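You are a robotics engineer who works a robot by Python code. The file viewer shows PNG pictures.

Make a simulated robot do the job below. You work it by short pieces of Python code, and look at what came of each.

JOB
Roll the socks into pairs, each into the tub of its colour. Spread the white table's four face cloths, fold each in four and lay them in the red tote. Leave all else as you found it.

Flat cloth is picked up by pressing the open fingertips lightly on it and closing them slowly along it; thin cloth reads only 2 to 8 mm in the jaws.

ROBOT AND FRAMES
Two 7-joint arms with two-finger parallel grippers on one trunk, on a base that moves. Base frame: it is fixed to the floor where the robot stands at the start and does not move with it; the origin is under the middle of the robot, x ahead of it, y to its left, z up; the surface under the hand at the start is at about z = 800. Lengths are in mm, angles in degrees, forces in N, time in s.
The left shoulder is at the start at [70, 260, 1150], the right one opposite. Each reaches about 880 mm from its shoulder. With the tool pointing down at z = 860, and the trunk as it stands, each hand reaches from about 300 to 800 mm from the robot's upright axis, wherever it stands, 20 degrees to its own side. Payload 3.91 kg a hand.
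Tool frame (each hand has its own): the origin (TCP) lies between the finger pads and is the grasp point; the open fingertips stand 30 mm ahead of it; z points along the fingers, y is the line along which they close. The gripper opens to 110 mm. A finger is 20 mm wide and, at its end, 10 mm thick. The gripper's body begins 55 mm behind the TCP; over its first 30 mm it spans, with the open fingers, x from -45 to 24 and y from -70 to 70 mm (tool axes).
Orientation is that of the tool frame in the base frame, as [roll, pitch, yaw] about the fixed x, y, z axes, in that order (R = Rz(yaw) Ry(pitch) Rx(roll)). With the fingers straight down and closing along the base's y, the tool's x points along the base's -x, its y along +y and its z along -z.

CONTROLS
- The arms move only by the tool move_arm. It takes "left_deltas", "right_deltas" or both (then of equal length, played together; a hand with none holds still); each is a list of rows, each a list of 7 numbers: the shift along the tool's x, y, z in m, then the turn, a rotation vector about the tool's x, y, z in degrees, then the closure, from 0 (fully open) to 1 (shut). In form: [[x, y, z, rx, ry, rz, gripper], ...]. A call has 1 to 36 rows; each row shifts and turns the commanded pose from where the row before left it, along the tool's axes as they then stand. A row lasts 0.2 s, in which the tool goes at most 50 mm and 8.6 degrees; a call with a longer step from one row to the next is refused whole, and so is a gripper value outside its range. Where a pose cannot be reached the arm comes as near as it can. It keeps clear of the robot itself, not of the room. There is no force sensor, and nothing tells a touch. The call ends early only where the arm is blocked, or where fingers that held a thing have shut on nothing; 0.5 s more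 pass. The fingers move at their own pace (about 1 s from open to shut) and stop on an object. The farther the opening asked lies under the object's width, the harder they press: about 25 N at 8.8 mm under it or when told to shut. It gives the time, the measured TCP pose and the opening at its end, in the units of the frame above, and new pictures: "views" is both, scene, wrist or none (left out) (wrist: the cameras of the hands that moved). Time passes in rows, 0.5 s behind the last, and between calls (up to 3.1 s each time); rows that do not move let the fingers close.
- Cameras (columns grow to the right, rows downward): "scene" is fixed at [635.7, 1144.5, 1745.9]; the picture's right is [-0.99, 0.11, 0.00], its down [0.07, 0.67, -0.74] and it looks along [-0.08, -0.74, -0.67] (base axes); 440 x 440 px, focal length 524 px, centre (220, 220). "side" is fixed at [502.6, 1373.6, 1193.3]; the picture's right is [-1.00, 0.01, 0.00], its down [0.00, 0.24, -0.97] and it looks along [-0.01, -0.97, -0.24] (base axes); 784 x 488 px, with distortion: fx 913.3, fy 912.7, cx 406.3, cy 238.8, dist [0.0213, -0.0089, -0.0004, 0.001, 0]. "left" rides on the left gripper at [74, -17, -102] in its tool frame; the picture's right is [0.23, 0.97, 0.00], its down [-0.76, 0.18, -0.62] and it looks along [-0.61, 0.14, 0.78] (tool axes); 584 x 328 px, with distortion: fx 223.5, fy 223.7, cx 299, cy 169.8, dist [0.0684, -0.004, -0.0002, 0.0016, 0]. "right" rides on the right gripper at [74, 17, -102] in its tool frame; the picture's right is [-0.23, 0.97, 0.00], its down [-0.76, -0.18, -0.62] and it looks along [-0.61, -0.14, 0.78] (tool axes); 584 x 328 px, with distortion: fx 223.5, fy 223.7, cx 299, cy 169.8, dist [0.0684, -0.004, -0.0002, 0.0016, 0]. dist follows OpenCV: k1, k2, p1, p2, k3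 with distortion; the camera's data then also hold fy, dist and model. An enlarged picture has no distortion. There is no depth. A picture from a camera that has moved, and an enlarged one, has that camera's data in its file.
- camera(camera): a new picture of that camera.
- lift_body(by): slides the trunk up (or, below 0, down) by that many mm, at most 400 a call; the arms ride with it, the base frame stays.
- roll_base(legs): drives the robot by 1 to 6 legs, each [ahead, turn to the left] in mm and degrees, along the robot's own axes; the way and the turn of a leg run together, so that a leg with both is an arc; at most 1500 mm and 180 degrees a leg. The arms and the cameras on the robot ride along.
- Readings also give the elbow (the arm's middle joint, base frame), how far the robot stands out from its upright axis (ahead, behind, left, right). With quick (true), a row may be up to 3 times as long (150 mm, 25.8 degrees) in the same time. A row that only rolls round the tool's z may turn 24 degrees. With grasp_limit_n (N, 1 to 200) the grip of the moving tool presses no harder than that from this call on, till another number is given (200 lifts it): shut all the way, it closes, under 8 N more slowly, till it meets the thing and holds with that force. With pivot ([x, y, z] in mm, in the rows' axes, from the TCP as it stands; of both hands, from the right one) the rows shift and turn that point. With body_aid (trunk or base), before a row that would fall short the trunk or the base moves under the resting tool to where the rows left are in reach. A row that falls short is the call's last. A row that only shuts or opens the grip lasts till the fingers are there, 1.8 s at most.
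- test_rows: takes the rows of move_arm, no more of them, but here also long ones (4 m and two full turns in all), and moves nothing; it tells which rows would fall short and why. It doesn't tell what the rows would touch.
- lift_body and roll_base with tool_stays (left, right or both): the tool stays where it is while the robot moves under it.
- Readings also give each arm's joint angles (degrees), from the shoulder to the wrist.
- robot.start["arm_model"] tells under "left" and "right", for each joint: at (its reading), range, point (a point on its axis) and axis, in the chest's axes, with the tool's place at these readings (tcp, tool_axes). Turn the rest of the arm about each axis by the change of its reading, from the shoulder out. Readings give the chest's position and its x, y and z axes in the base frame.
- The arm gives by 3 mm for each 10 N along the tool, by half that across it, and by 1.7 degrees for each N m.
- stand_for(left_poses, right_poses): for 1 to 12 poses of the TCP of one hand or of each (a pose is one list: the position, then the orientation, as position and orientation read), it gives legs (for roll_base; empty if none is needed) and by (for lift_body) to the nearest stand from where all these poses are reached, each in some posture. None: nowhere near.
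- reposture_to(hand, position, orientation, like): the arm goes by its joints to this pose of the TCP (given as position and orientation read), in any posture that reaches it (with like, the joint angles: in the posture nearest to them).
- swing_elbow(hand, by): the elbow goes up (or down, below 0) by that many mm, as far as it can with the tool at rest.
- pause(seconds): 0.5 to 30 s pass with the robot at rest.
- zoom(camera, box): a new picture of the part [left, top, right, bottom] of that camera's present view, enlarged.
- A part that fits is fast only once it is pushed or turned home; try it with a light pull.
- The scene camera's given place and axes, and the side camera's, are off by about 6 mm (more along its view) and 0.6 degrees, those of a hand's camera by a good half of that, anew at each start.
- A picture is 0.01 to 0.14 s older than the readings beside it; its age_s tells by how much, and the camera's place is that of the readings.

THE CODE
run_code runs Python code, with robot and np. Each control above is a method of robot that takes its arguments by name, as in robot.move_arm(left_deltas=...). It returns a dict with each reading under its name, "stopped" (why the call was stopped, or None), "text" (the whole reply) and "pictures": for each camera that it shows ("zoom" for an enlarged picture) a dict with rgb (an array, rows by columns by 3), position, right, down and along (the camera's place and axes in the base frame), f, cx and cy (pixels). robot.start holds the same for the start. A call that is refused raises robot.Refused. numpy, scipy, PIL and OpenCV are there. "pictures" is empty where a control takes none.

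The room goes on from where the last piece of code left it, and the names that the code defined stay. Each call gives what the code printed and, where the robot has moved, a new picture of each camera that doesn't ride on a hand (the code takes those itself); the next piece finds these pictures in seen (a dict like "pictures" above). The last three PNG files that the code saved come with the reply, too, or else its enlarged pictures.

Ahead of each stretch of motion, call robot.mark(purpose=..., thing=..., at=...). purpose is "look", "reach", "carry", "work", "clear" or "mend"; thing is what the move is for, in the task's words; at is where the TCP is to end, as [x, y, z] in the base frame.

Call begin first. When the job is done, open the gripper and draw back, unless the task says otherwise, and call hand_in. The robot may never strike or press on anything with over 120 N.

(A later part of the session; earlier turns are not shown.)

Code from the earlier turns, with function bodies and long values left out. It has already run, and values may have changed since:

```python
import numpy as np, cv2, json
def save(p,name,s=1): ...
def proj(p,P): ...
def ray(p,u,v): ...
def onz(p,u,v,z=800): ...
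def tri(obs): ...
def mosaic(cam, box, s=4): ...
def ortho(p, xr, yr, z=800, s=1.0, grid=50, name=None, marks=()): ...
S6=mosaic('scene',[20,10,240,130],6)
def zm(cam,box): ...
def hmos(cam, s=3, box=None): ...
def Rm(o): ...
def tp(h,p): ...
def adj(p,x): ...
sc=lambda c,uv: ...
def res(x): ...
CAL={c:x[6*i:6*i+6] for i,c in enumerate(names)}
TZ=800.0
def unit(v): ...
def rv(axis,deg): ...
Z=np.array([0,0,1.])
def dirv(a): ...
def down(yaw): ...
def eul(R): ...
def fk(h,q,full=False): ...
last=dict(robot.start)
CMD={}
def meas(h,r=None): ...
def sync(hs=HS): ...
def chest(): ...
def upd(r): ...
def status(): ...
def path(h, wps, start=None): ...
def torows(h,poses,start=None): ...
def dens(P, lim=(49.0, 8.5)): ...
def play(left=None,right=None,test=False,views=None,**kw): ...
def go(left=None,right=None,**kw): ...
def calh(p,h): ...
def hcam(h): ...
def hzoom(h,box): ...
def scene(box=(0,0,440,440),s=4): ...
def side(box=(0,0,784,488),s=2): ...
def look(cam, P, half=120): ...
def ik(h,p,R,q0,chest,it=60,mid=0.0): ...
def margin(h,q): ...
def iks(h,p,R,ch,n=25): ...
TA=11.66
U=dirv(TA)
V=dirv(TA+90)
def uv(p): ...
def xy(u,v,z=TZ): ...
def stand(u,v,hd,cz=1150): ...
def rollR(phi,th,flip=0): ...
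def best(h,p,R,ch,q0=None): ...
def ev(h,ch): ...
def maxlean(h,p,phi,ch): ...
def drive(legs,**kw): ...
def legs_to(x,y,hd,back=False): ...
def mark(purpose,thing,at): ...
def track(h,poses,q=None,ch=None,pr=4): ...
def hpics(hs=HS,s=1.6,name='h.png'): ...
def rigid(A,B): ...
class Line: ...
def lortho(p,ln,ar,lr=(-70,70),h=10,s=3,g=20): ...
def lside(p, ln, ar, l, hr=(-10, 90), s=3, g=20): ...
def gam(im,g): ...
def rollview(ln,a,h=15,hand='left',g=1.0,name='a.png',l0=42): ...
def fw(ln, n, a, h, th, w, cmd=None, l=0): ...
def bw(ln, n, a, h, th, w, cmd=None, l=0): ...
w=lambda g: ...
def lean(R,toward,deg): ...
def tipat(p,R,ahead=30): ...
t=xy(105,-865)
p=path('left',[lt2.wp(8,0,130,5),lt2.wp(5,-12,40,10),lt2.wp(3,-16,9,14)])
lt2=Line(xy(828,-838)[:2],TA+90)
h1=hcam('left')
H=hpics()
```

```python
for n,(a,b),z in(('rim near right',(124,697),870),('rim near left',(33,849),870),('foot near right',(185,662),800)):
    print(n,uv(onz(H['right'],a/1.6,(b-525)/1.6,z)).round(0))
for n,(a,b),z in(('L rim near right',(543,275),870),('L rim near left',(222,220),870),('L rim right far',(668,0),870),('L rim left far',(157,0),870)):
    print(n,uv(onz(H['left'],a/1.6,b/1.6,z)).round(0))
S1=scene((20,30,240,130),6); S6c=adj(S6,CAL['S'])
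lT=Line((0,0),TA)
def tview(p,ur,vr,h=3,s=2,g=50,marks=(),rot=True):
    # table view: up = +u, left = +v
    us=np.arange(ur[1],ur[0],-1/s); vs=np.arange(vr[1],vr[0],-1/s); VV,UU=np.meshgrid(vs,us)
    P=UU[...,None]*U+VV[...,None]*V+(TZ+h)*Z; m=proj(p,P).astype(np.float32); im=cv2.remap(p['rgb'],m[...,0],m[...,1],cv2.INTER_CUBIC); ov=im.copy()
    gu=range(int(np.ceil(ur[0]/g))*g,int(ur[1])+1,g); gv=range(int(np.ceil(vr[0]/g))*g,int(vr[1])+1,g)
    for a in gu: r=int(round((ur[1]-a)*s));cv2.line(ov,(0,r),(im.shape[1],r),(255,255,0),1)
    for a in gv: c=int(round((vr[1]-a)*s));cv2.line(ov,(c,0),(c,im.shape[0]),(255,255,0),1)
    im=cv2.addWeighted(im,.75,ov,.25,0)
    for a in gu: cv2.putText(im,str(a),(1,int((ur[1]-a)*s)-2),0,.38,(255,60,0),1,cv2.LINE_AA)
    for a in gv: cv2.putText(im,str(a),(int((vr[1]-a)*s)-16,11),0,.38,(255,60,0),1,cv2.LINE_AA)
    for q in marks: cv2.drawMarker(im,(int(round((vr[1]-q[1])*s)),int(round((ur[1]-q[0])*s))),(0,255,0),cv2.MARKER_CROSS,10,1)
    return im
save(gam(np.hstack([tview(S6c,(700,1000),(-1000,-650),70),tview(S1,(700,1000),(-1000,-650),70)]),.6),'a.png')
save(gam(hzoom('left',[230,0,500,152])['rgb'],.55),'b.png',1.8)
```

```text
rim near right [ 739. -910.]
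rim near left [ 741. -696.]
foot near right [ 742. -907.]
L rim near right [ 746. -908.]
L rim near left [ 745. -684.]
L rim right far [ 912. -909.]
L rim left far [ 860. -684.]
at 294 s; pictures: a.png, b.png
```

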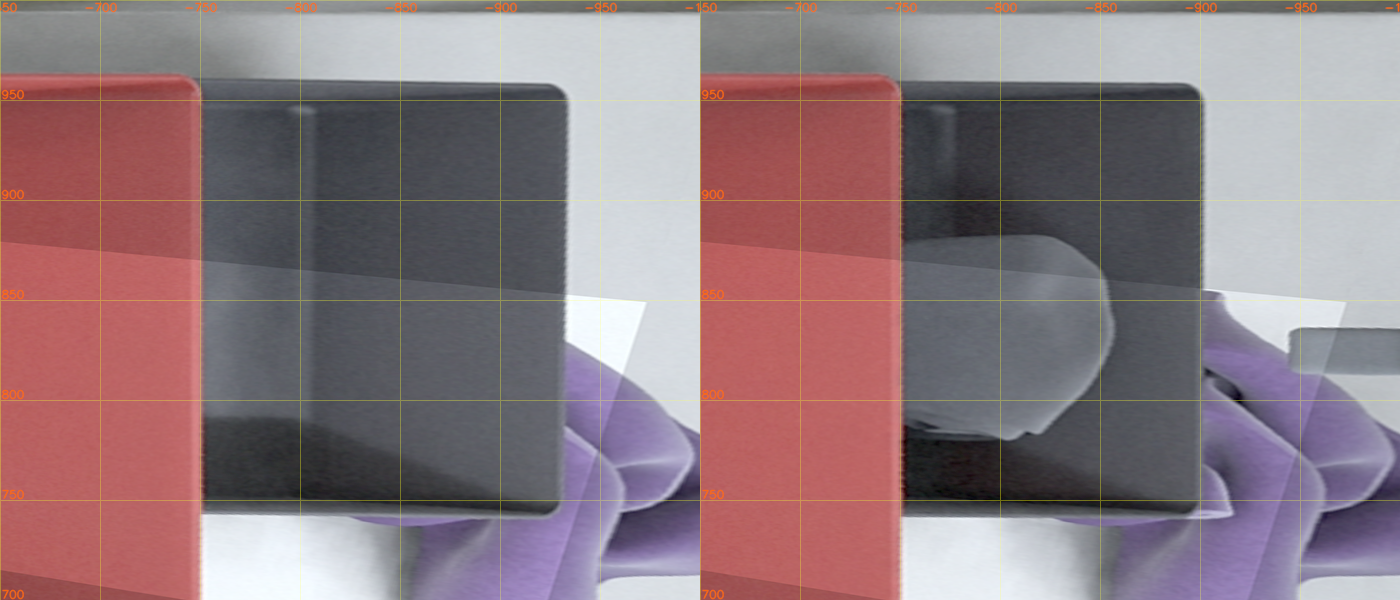

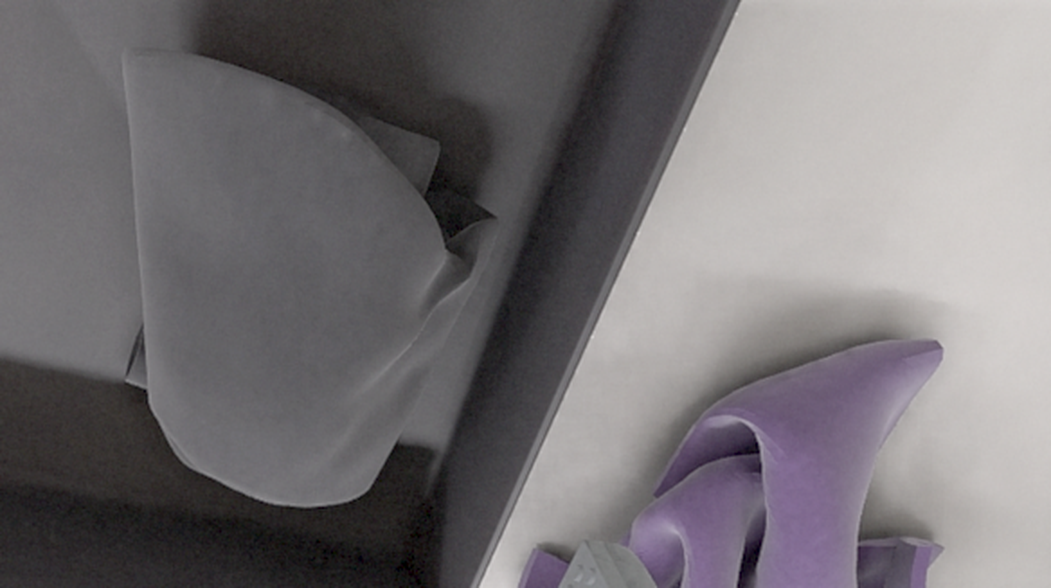

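```python
for a,b in((80,275),(553,265)): print('floor corner while holding',uv(onz(h1,a/1.5,b/1.5,803)).round(0))
pL=hzoom('left',[330,70,520,210]); pR=hzoom('right',[40,0,270,100]); kR=hzoom('right',[220,90,400,220])
save(gam(pL['rgb'],.7),'a.png',1.8); save(gam(pR['rgb'],.7),'b.png',1.8); save(kR,'c.png',1.8)
```

```text
floor corner while holding [ 783. -715.]
floor corner while holding [ 783. -935.]
at 294 s; pictures: a.png, b.png, c.png
```

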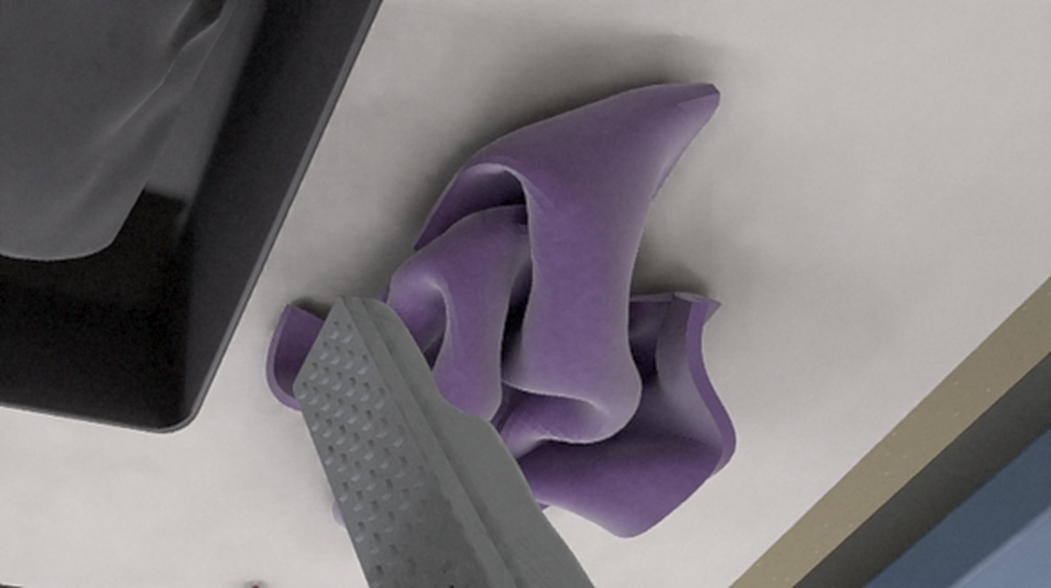

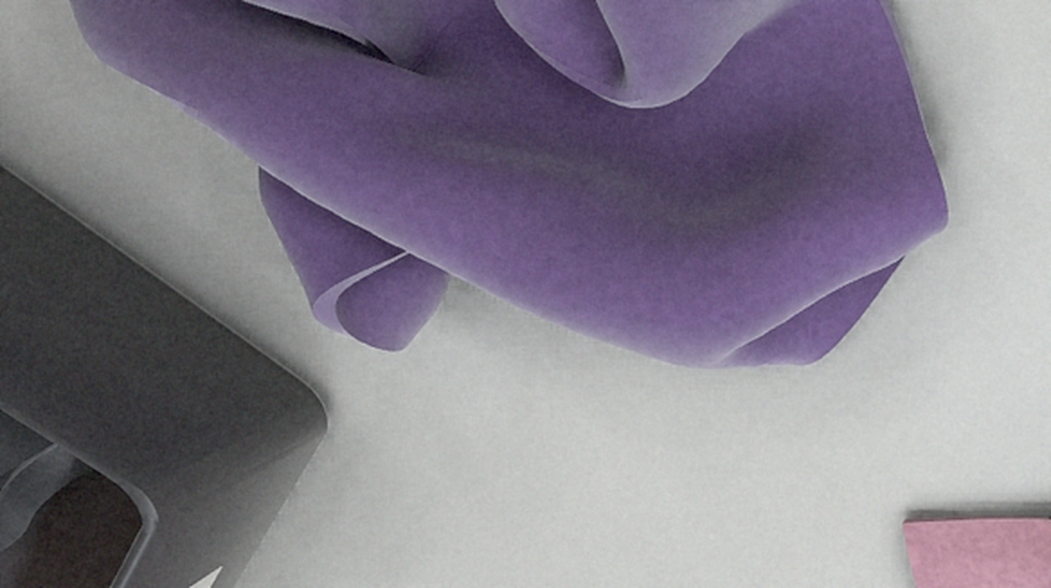

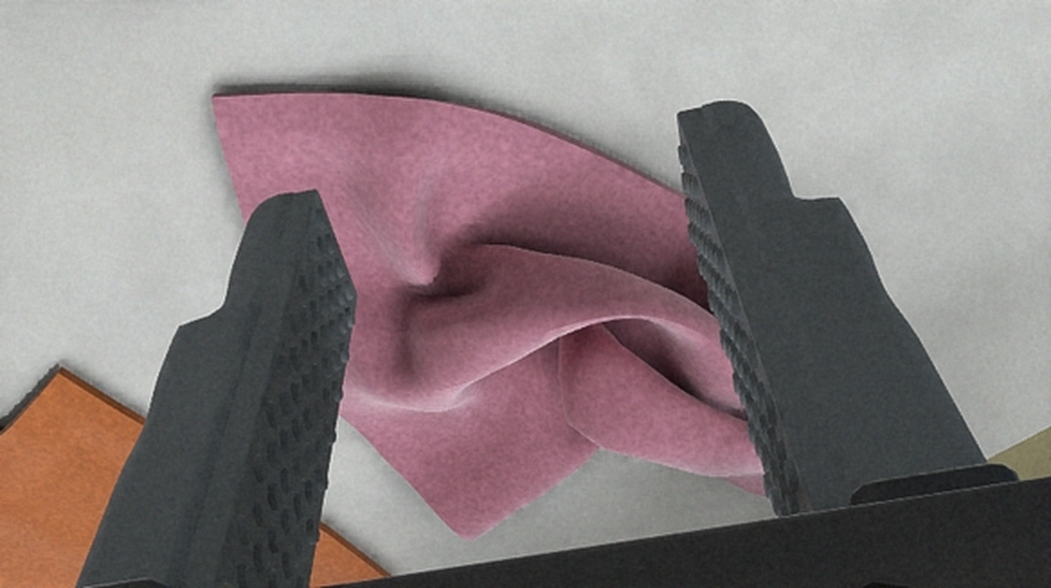

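```python
print('pink corner',uv(onz(kR,215/1.8,95/1.8,804)).round(0), uv(onz(kR,470/1.8,540/1.8,810)).round(0))
for z in(803,815,830): print(z,'tip',uv(onz(pL,716/1.8,93/1.8,z)).round(0),'c2',uv(onz(pL,718/1.8,302/1.8,z)).round(0),'c3',uv(onz(pL,290/1.8,305/1.8,z)).round(0))
sp=look('scene',xy(740,-1030,820),150); save(gam(sp['rgb'],.8),'a.png',2)
save(gam(np.hstack([tview(pL,(620,880),(-1180,-920),15,2.4),tview(sp,(620,880),(-1180,-920),15,2.4)]),.7),'b.png')
save(tview(H['right'],(300,650),(-1200,-850),4,2.2),'c.png')
```

```text
pink corner [  612. -1002.] [ 408. -921.]
803 tip [  850. -1046.] c2 [  787. -1095.] c3 [ 755. -952.]
815 tip [  853. -1036.] c2 [  792. -1083.] c3 [ 761. -946.]
830 tip [  856. -1024.] c2 [  799. -1068.] c3 [ 769. -939.]
at 294 s; pictures: a.png, b.png, c.png
```

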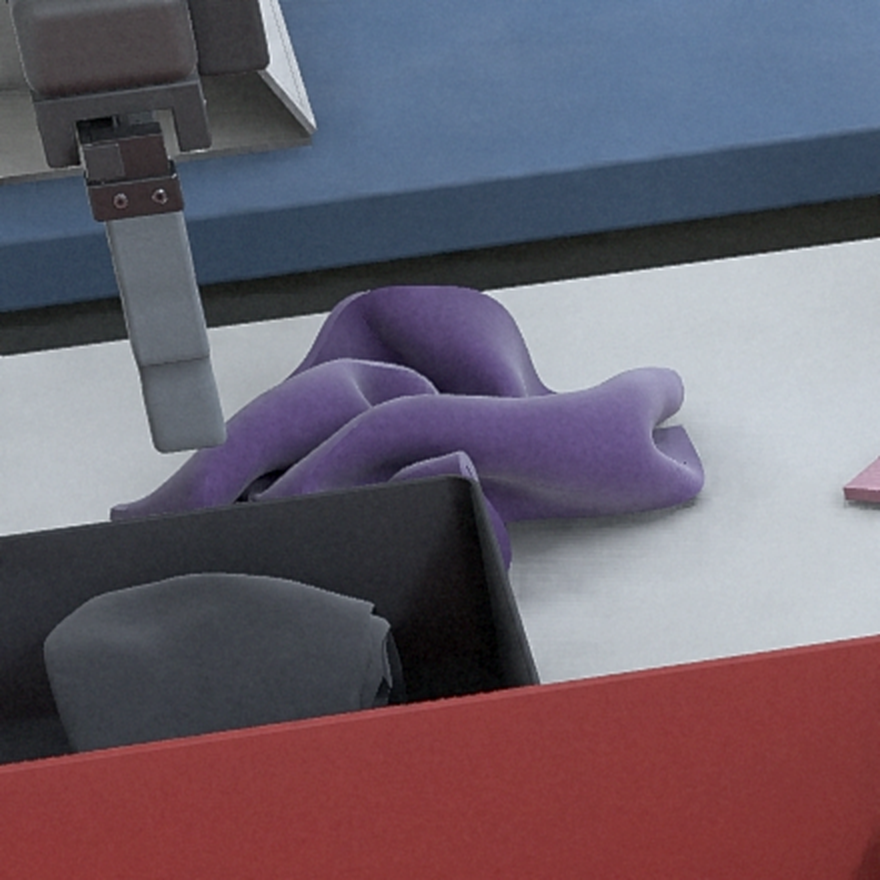

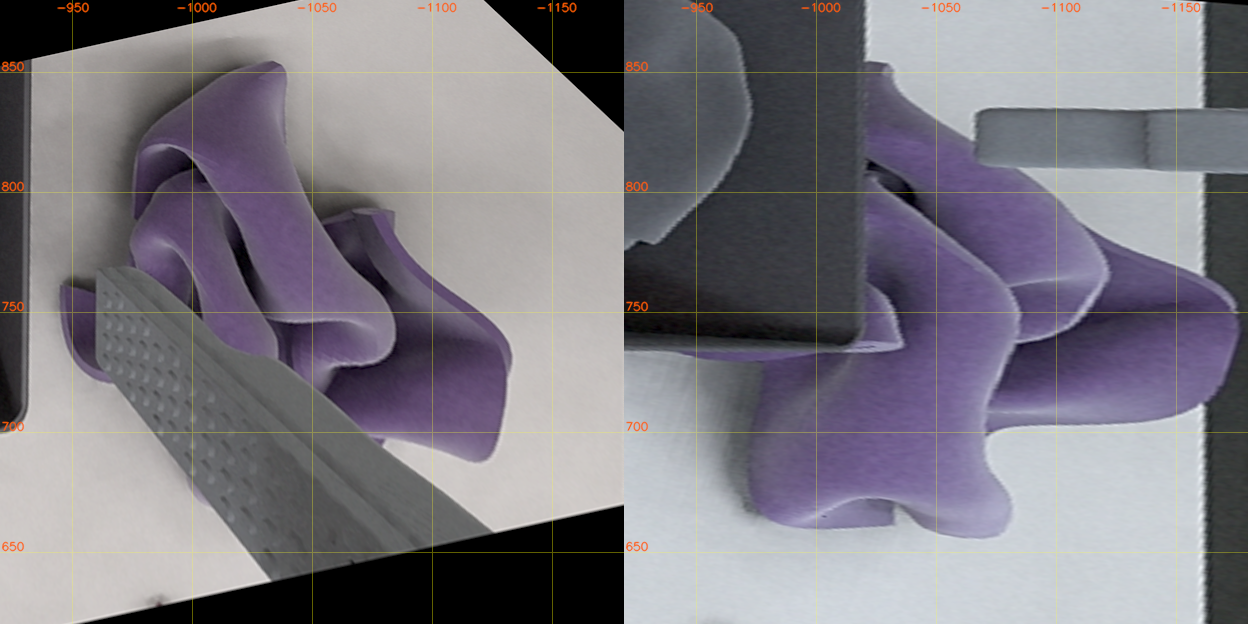

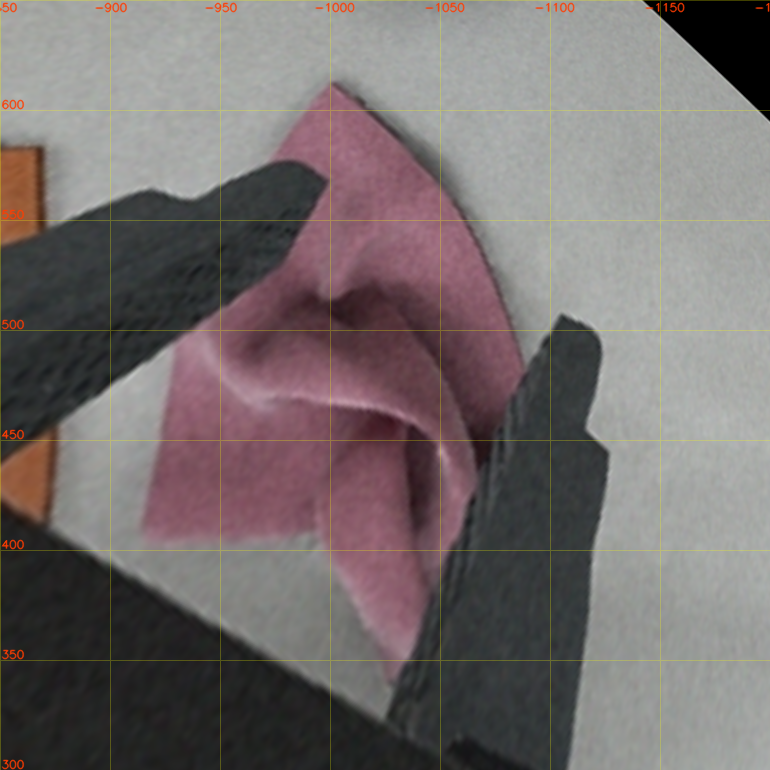

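```python
def rob(x,y,z): b=last['robot x, y, heading']; return np.array([b[0],b[1],0])+rv(Z,b[2])@np.array([x,y,z],float)
def hd(): return last['robot x, y, heading'][2]
lp=Line(xy(612,-1002)[:2],TA+183,180)
mark('reach','pink face cloth',fw(lp,1,44,2,-6,6)[1])
pr_=path('right',[fw(lp,7,44,40,-3,50),fw(lp,4,44,2.6,-3,50),fw(lp,1,44,2.6,-3,50),fw(lp,8,44,1.6,-6,6,0),(1,None,None,None)]); print(track('right',pr_,pr=0))
play(right=pr_); status()
cR=rob(420,-215,1215)
p2=path('right',[(4,CMD['right'][0]+[-10,0,90],None,None),(6,rob(450,-100,1140),None,None),(5,cR,down(hd()+150),None)]); print(track('right',p2,pr=5))
save(hcam('right'),'h.png',1.6)
```

```text
(np.float64(14.066288092691863), array([  97.16958082,   -5.1827048 , -115.21702908,   81.46762182,
        -67.64332765,   16.35225472,   68.30388459]))
left [ 979.3 -654.3  979.4] err [-1.  -0.9 -0.6] rot err 0.6 w 103.9 q [108, 2, -141, 38, -70, 50, -37]
right [ 766.2 -866.4  832.5] err [1.  0.8 1.4] rot err 0.2 w 3.8 q [96, -5, -114, 81, -69, 15, 68]
t 298.8 base [269.7, -832.6, -3.7] chest z 1152.5 stopped None
0 [  98.   -5. -114.   82.  -69.   16.   68.] m 15 elb [  698. -1064.  1190.]
5 [ 117.   -0. -111.   94.  -69.   32.   75.] m 15 elb [  664. -1091.  1317.]
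10 [ 143.   13. -115.  103.  -70.   51.   59.] m 14 elb [  554. -1174.  1443.]
14 [ 154.   25. -121.  109.  -73.   54.   16.] m 11 elb [  479. -1245.  1465.]
(np.float64(10.517836024775846), array([ 154.36050223,   25.10146252, -120.69265833,  109.32752481,
        -73.48216398,   53.7272983 ,   15.85176253]))
at 299 s; pictures: scene, side, h.png
```

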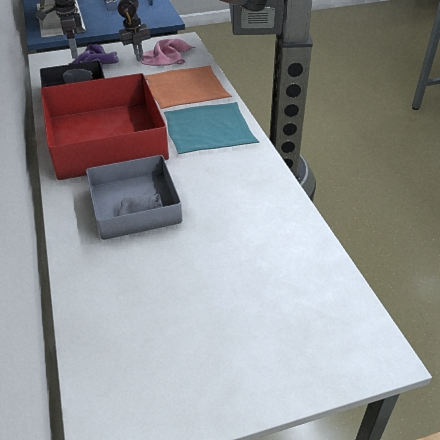

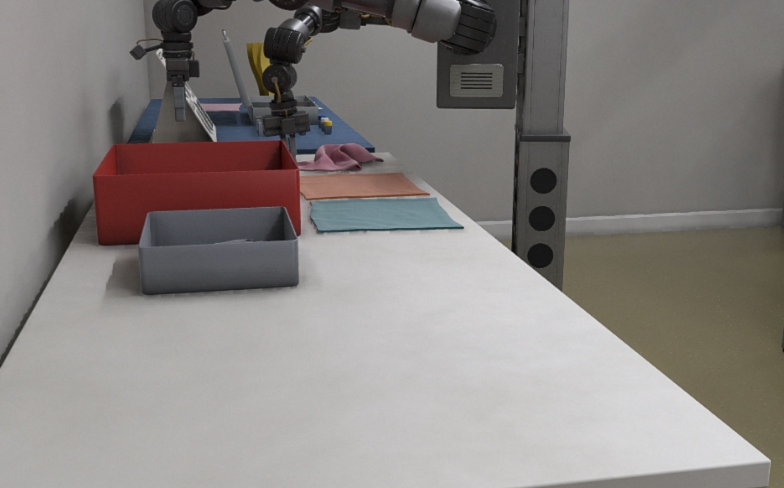

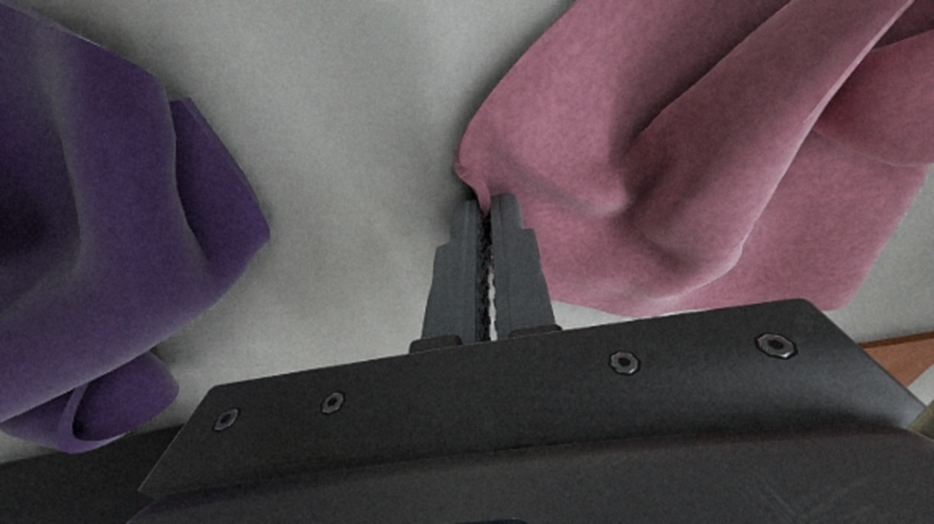

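```python
Rp=lean(down(161.7),161.7,22); gp=xy(829,-1019,804)
mark('carry','pink face cloth',cR)
pl=path('left',[(5,None,None,None),(10,tipat(gp+[0,0,62],Rp),Rp,66)]); print(track('left',pl+path('left',[(4,tipat(gp,Rp),None,None)],pl[-1]),pr=0))
play(pl,p2); status()
H=hpics(); save(gam(tview(H['left'],(740,900),(-1120,-940),16,4,marks=[(829,-1019)]),.7),'a.png')
```

```text
(np.float64(4.365690527326194), array([  87.65388659,   -3.98353456, -109.57847421,   37.98364363,
        -56.90691028,    2.24425498,  -57.64210758]))
left [1004.3 -828.8  893.8] err [-2.9 -1.9 -0. ] rot err 0.5 w 66.1 q [100, -4, -127, 51, -49, 15, -40]
right [  676.3 -1074.4  1214.9] err [ 1.3 -0.1 -0.1] rot err 0.2 w 3.8 q [155, 25, -122, 109, -72, 54, 16]
t 302.3 base [269.7, -832.6, -3.7] chest z 1152.7 stopped None
at 302 s; pictures: scene, side, h.png, a.png
```

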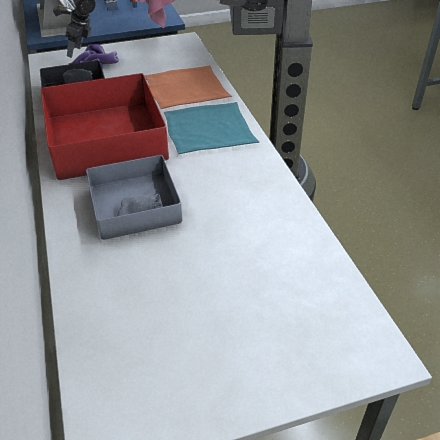

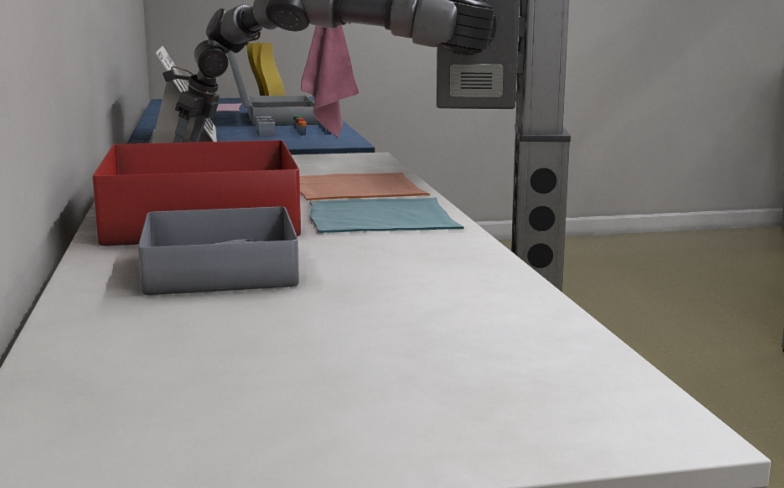

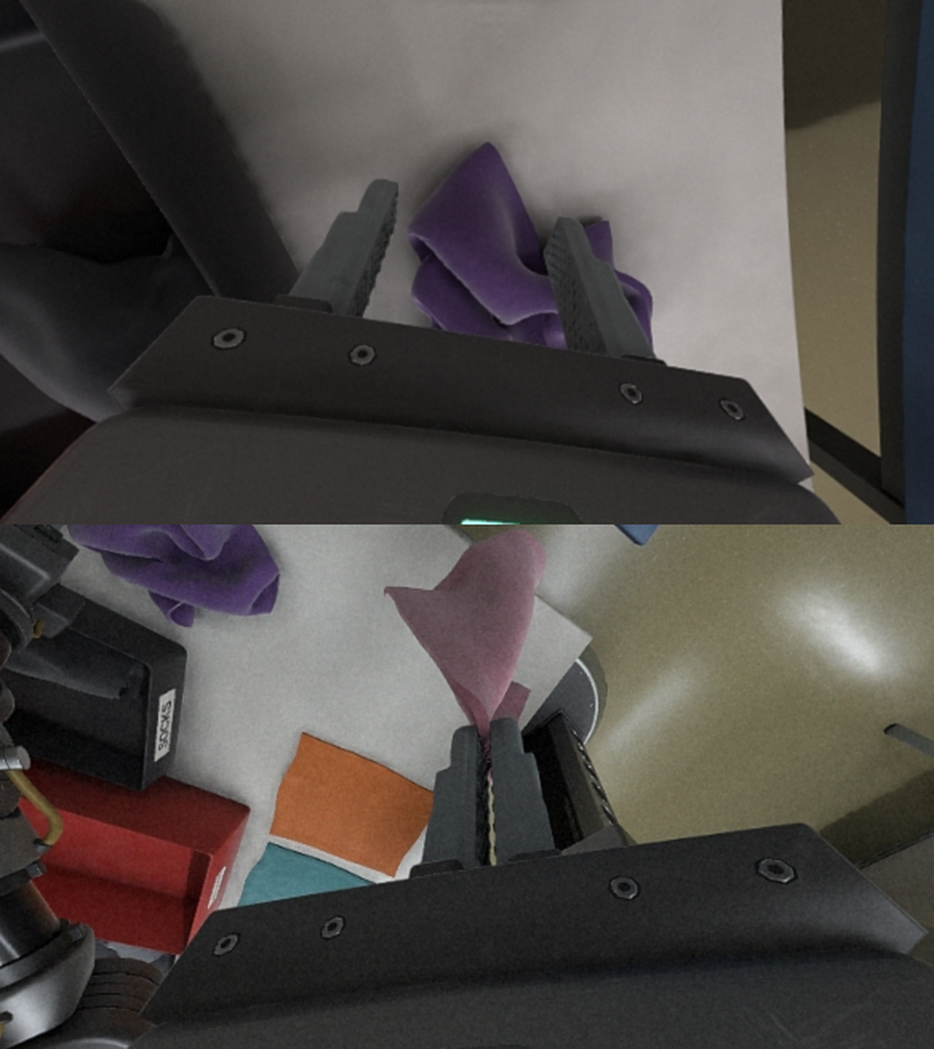

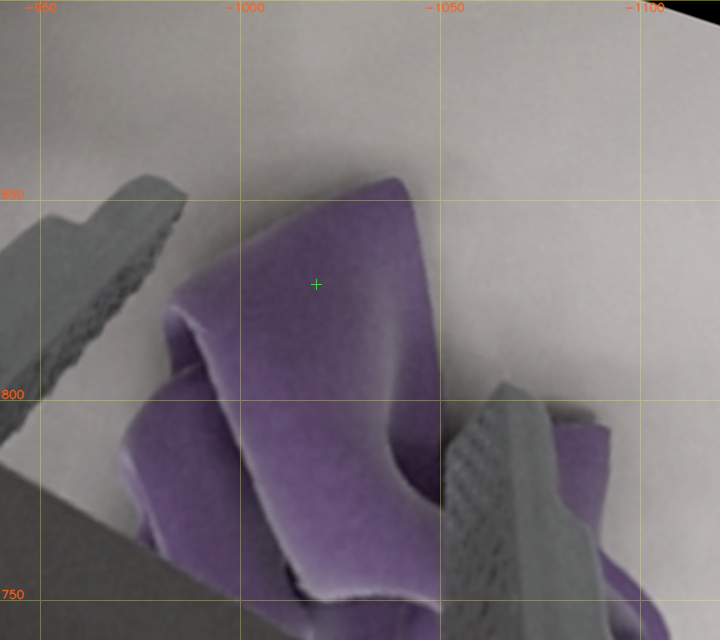

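```python
z=hzoom('left',[235,75,425,215]); save(gam(z['rgb'],.55),'a.png',2)
sp=look('scene',xy(790,-1040,820),90); save(gam(sp['rgb'],.7),'b.png',2)
```

```text
at 306 s; pictures: a.png, b.png
```

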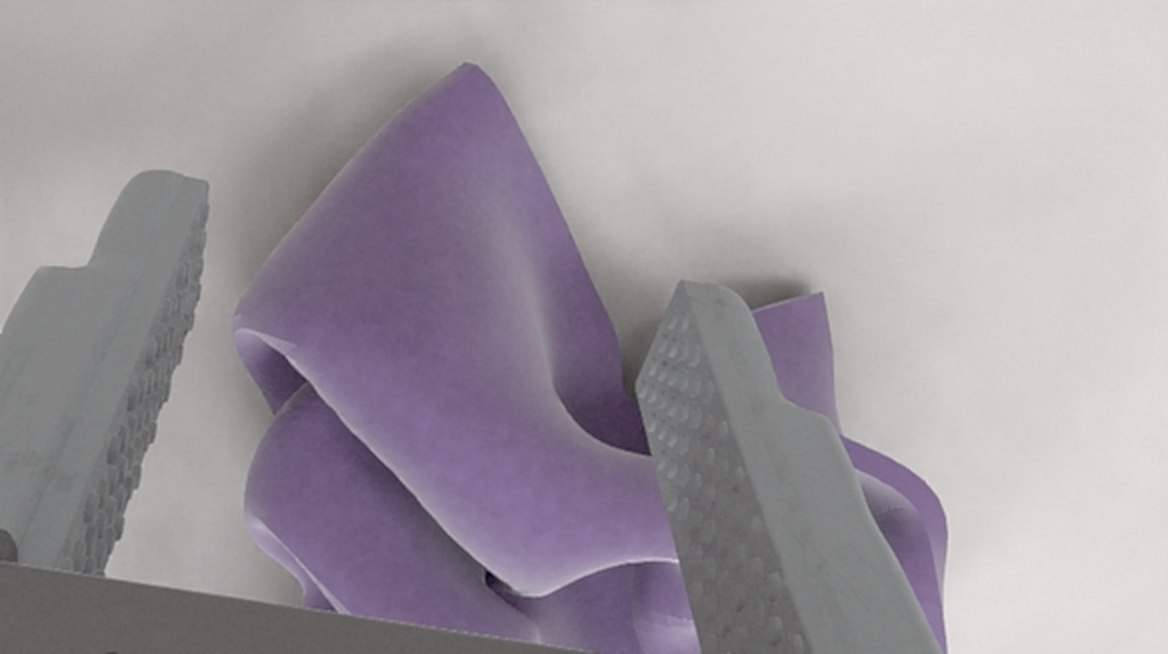

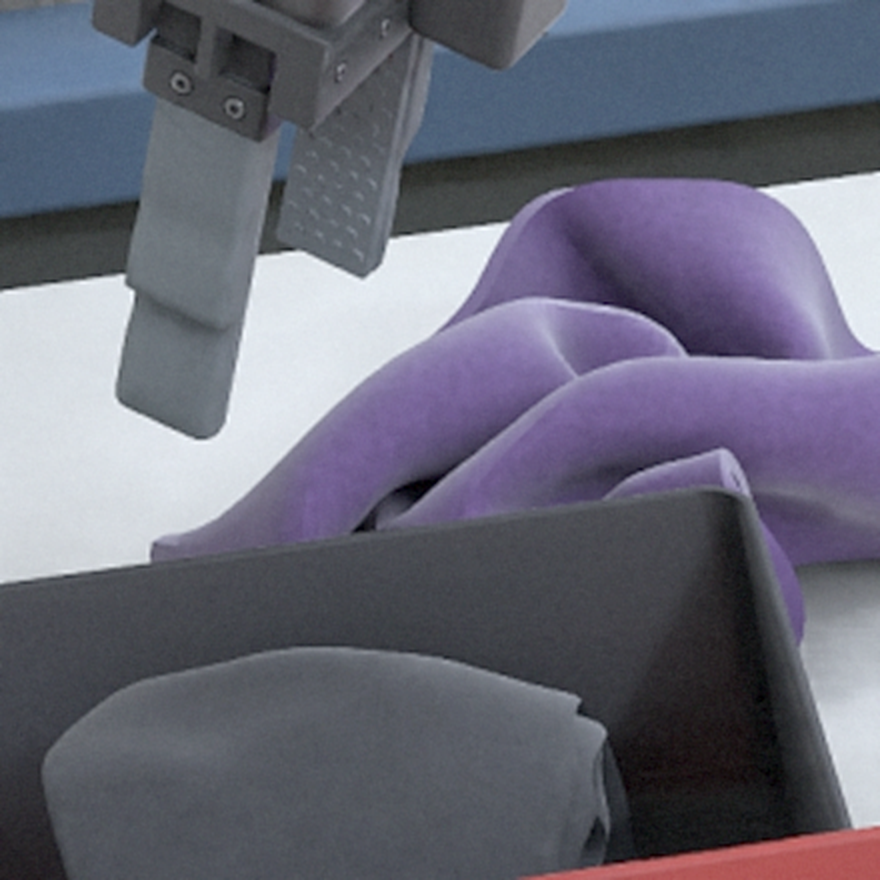

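```python
X,e=tri([(pL,718/1.8,302/1.8),(z,822/2,293/2)]); print(uv(X),X[2],e)
Rp=lean(down(181),168,27); gp=xy(781,-1083,805)
pl=path('left',[(5,tipat(gp+[8,0,50],Rp),Rp,46),(4,tipat(gp,Rp),None,None)]); print(track('left',pl,pr=4)); play(pl,test=True);
```

```text
[  786.30835227 -1099.55157843] 798.1109106224911 [1.0336643917401347, 1.033664391740361]
0 [  99.   -4. -122.   49.  -52.   11.  -39.] m 19 elb [ 727. -655. 1192.]
4 [  93.   -9. -108.   47.  -61.   -6.  -27.] m 14 elb [ 719. -693. 1161.]
8 [  86.   -8. -103.   45.  -59.  -14.  -31.] m 15 elb [ 719. -689. 1119.]
(np.float64(13.831762802800498), array([  85.89940549,   -8.4459341 , -103.4319742 ,   45.42131117,
        -59.33870934,  -13.65404472,  -31.3685215 ]))
9 rows: every row is in reach
at 309 s; pictures: scene, side
```

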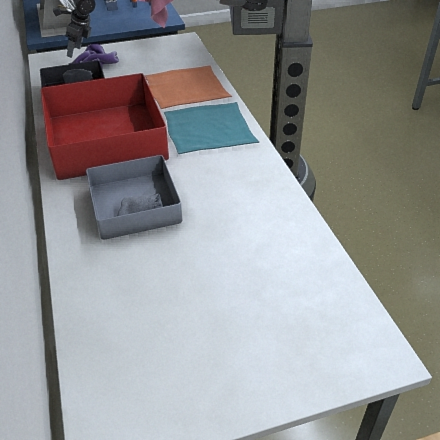

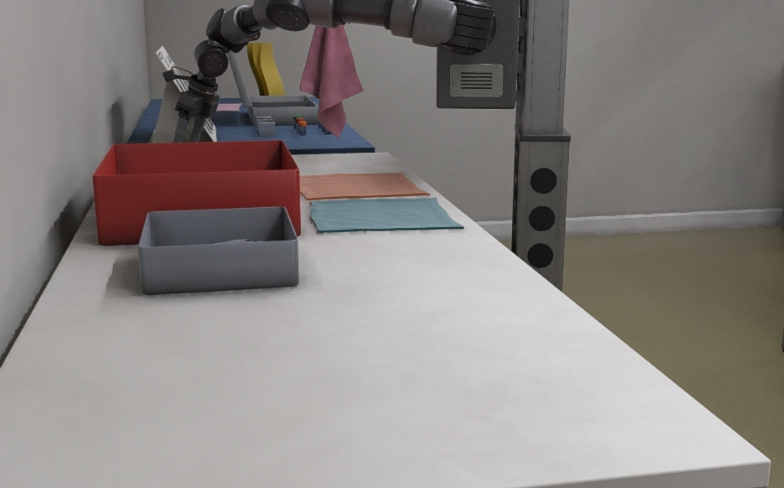

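```python
gp=xy(773,-1087,805.5)
mark('reach','purple face cloth',tipat(gp,Rp))
go([(5,tipat(gp+[22,0,52],Rp),Rp,50)]); status()
z2=hzoom('left',[215,60,405,200]); save(gam(z2['rgb'],.55),'a.png',1.6); save(gam(tview(z2,(720,830),(-1150,-1020),4,5,g=10,marks=[(773,-1087)]),.6),'b.png')
```

```text
left [ 982.6 -906.7  885.9] err [-2.8 -1.2  1.7] rot err 0.8 w 50.0 q [97, -12, -121, 47, -54, 4, -20]
right [  676.8 -1074.6  1215.4] err [ 1.8 -0.3  0.4] rot err 0.0 w 3.8 q [155, 24, -122, 109, -72, 54, 16]
t 311.4 base [269.7, -832.6, -3.7] chest z 1152.7 stopped None
at 312 s; pictures: scene, side, a.png, b.png
```

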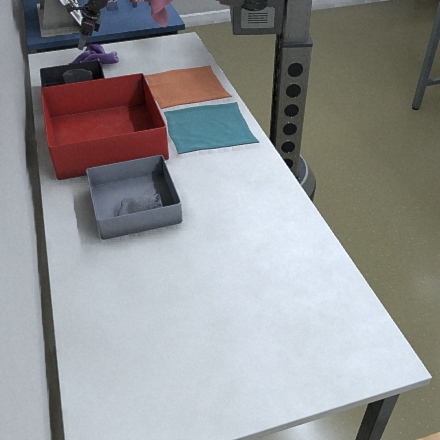

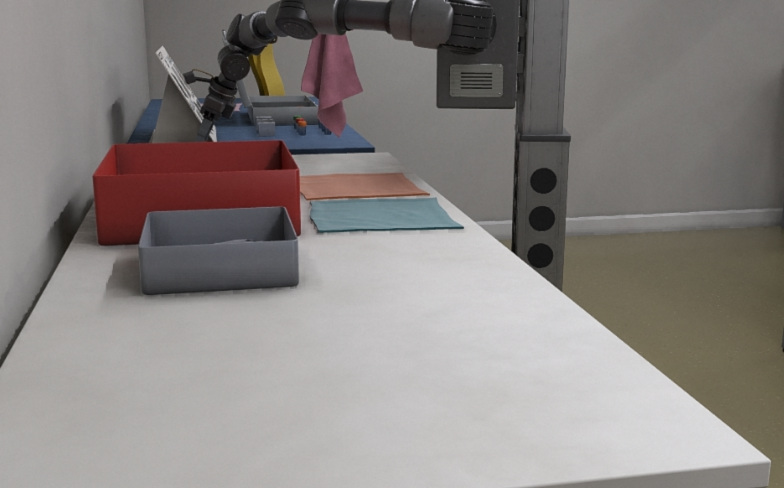

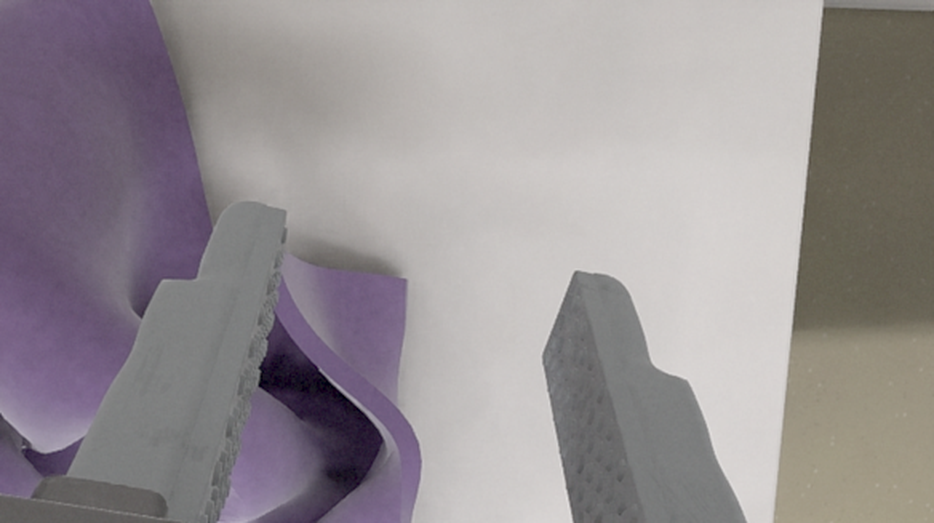

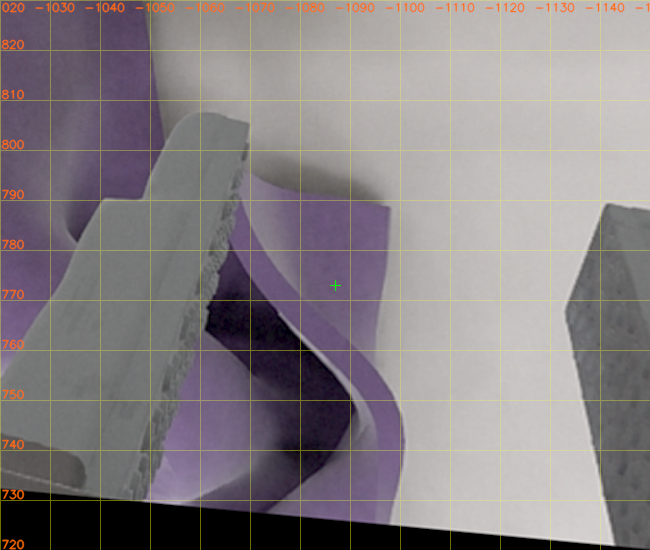

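```python
gp=xy(781,-1085,805.5)
mark('reach','purple face cloth',tipat(gp,Rp))
go([(2,tipat(gp+[6,0,32],Rp),Rp,46),(3,tipat(gp,Rp),Rp,46),(7,tipat(gp+5*V,Rp),None,0),(1,None,None,None)]); status(); h1=hcam('left')
if last['left_gripper_width']>1.5:
    cL=rob(430,205,1215)
    mark('carry','purple face cloth',cL)
    p=path('left',[(4,CMD['left'][0]+[-25,5,110],None,None),(6,rob(590,60,1150),lean(down(181),168,12),None),(6,cL,down(hd()+200),None)]); print(track('left',p,pr=0)); play(p); status()
save(gam(np.vstack([h1['rgb'],hcam('left')['rgb']]),.7),'h.png',1.5); save(look('side',rob(430,0,1000),260),'a.png')
```

```text
left [ 967.3 -900.2  837.3] err [-2.5 -3.2  5.1] rot err 0.6 w 9.1 q [92, -10, -121, 52, -51, -3, -17]
right [  675.9 -1074.7  1215.7] err [ 0.9 -0.4  0.7] rot err 0.1 w 3.8 q [155, 24, -122, 109, -72, 54, 16]
t 324.6 base [269.7, -832.6, -3.7] chest z 1152.7 stopped None
(np.float64(7.466906292886165), array([ 151.93987618,   24.47713064, -118.45526288,  106.98959046,
        -76.41947323,   52.84263165,    4.66836598]))
left [ 713.  -653.7 1216.4] err [1.  2.1 1.4] rot err 0.8 w 8.0 q [153, 25, -120, 107, -76, 54, 4]
right [  676.9 -1075.   1214.9] err [ 1.9 -0.7 -0.1] rot err 0.0 w 3.8 q [155, 25, -122, 109, -72, 54, 16]
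t 328.4 base [269.7, -832.6, -3.7] chest z 1152.4 stopped None
at 329 s; pictures: scene, side, h.png, a.png
```

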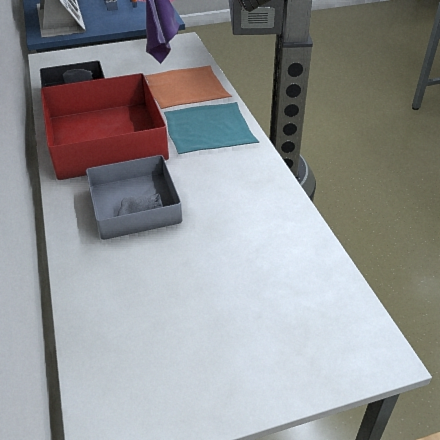

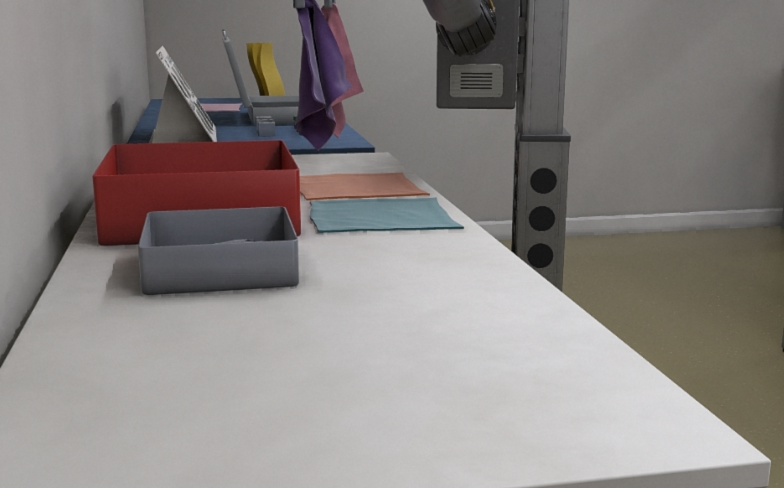

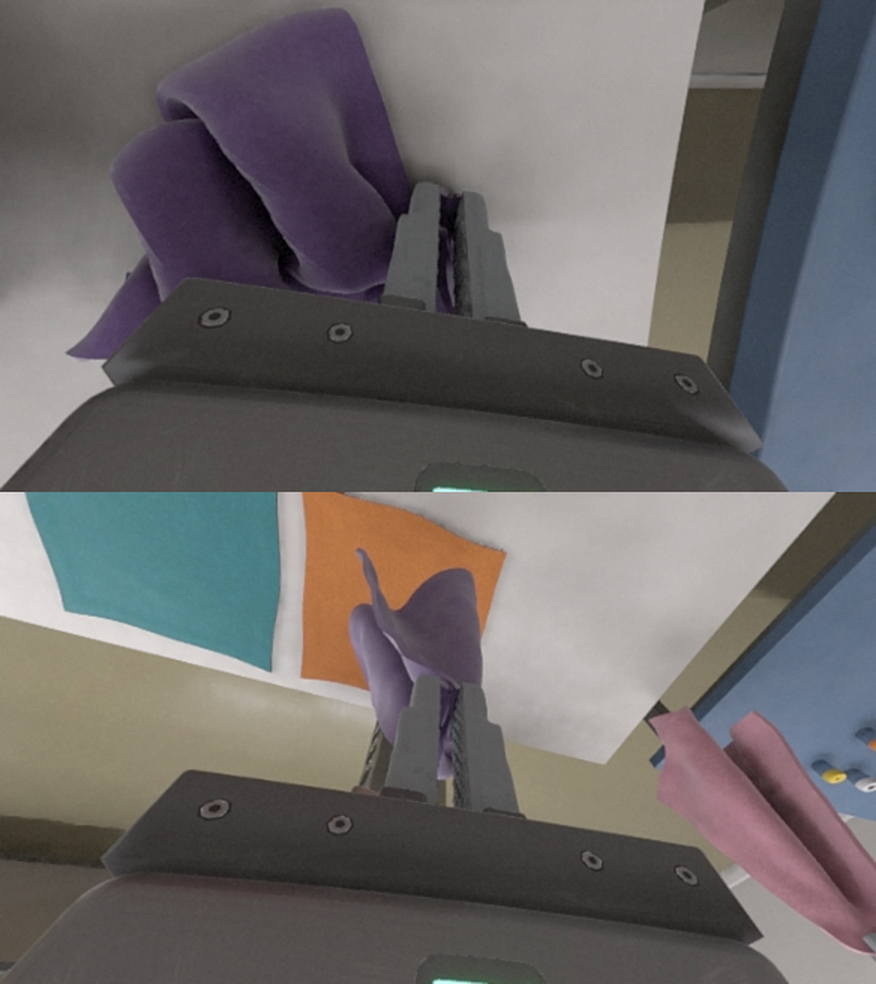

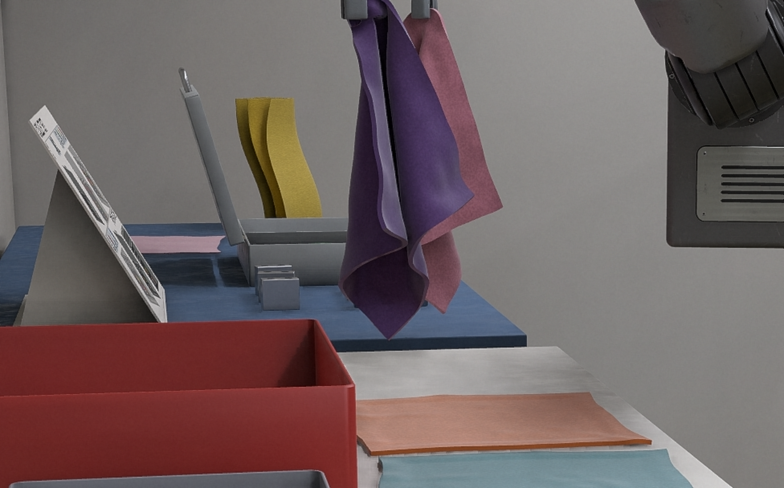

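```python
mark('carry','pink and purple face cloths',xy(400,0,1215))
t=xy(-30,0); r=drive(legs_to(t[0],t[1],TA)); status(); print(uv(last['robot x, y, heading'][:2]))
H=hpics(s=1.4)
save(scene((150,20,400,270),3),'a.png')
```

```text
left [ 308.1  291.9 1215.7] err [0.7 2.3 0.8] rot err 0.7 w 8.0 q [153, 25, -120, 107, -76, 53, 4]
right [ 407.7 -118.7 1215. ] err [ 2.   0.2 -0.2] rot err 0.1 w 3.8 q [155, 24, -122, 109, -72, 54, 16]
t 342.9 base [-52.5, -19.1, 14.6] chest z 1152.4 stopped None
[-55.2767967   -8.09541513]
at 344 s; pictures: scene, side, h.png, a.png
```

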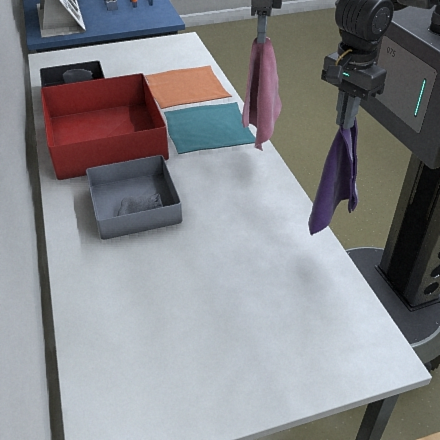

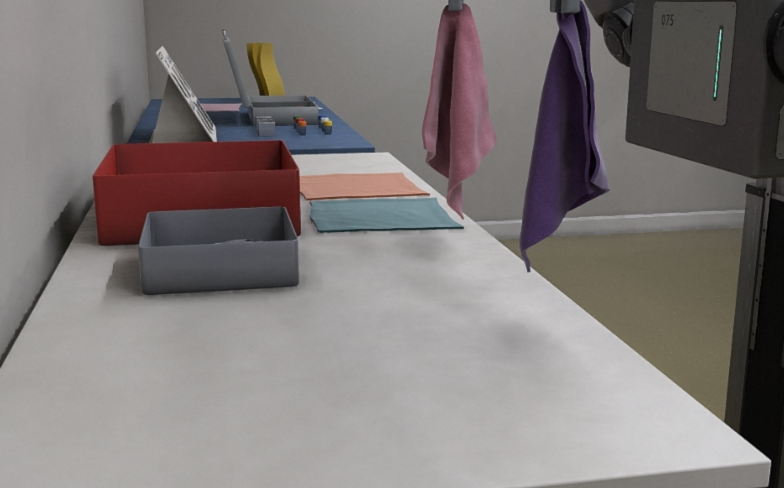

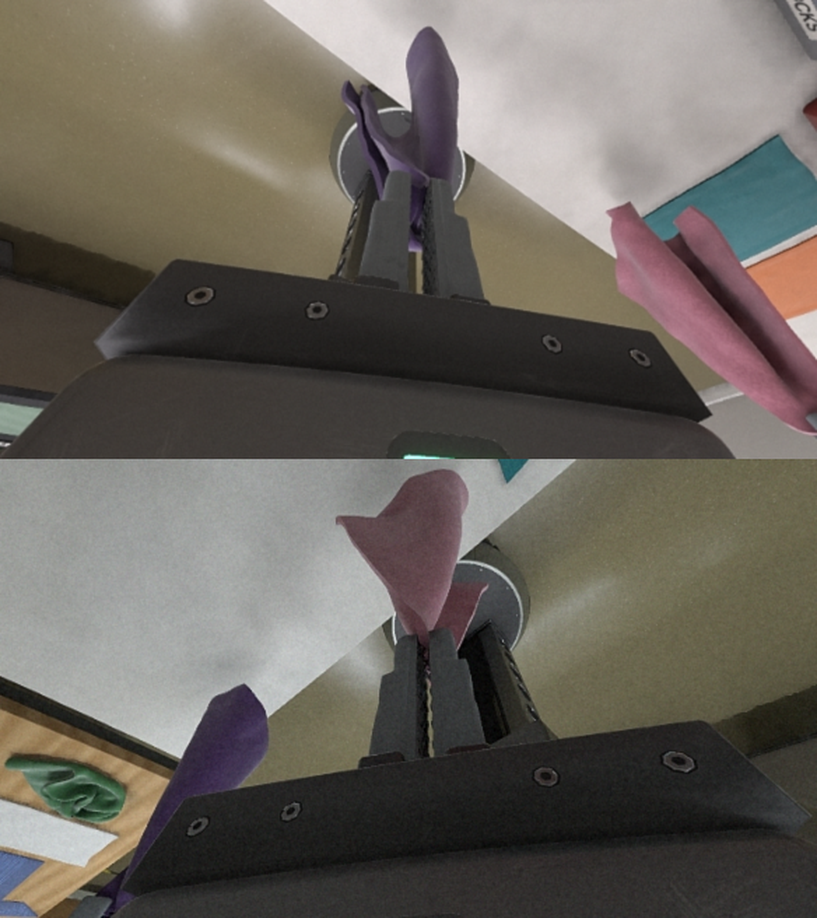

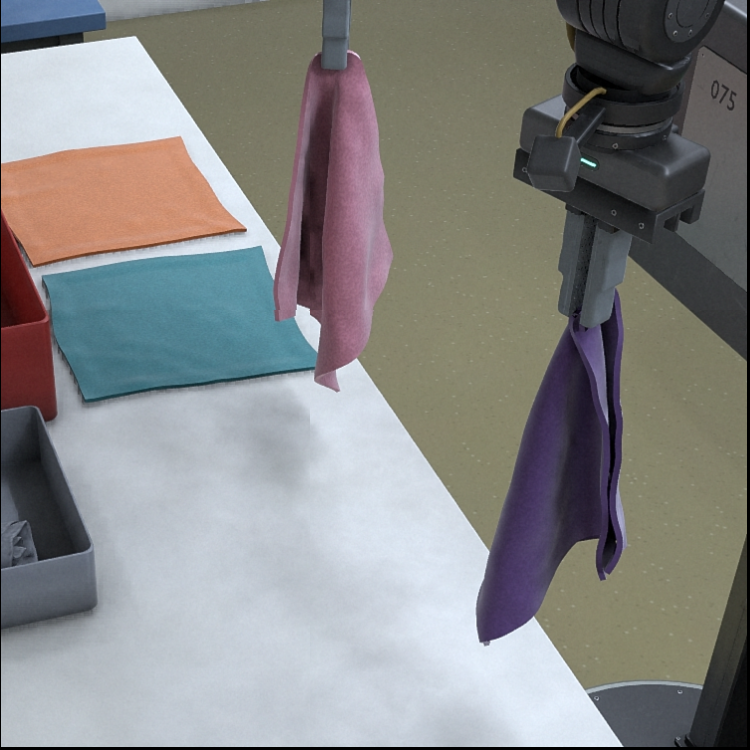

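```python
Rq=down(236.7)
mark('work','purple face cloth',xy(352,318,840))
p=path('left',[(6,xy(565,70,1175),Rq,None),(2,xy(555,95,1130),None,None),(9,xy(352,318,842),None,None),(3,None,None,32),(4,xy(345,325,950),None,60)]); print(track('left',p,pr=0)); play(p); status()
sb=look('scene',xy(470,190,810),230); save(sb,'a.png',2); save(tview(sb,(280,680),(-20,420),5,2),'b.png'); save(look('side',xy(470,190,810),130),'c.png')
```

```text
(np.float64(-26.640726398072268), array([ 117.83514674,   47.60916567, -115.72124157,  129.16063592,
        -74.89947783,   11.40107068,   30.90672178]))
left [ 512.8  193.1 1188. ] err [ 240.6 -194.9  238. ] rot err 5.3 w 8.0 q [135, -14, -147, 51, -68, 76, 3]
right [ 408.8 -120.5 1214.3] err [ 3.1 -1.6 -0.9] rot err 0.2 w 3.8 q [155, 24, -122, 109, -72, 54, 16]
t 346.1 base [-52.5, -19.1, 14.6] chest z 1152.2 stopped None
at 347 s; pictures: scene, side, a.png, b.png, c.png
```

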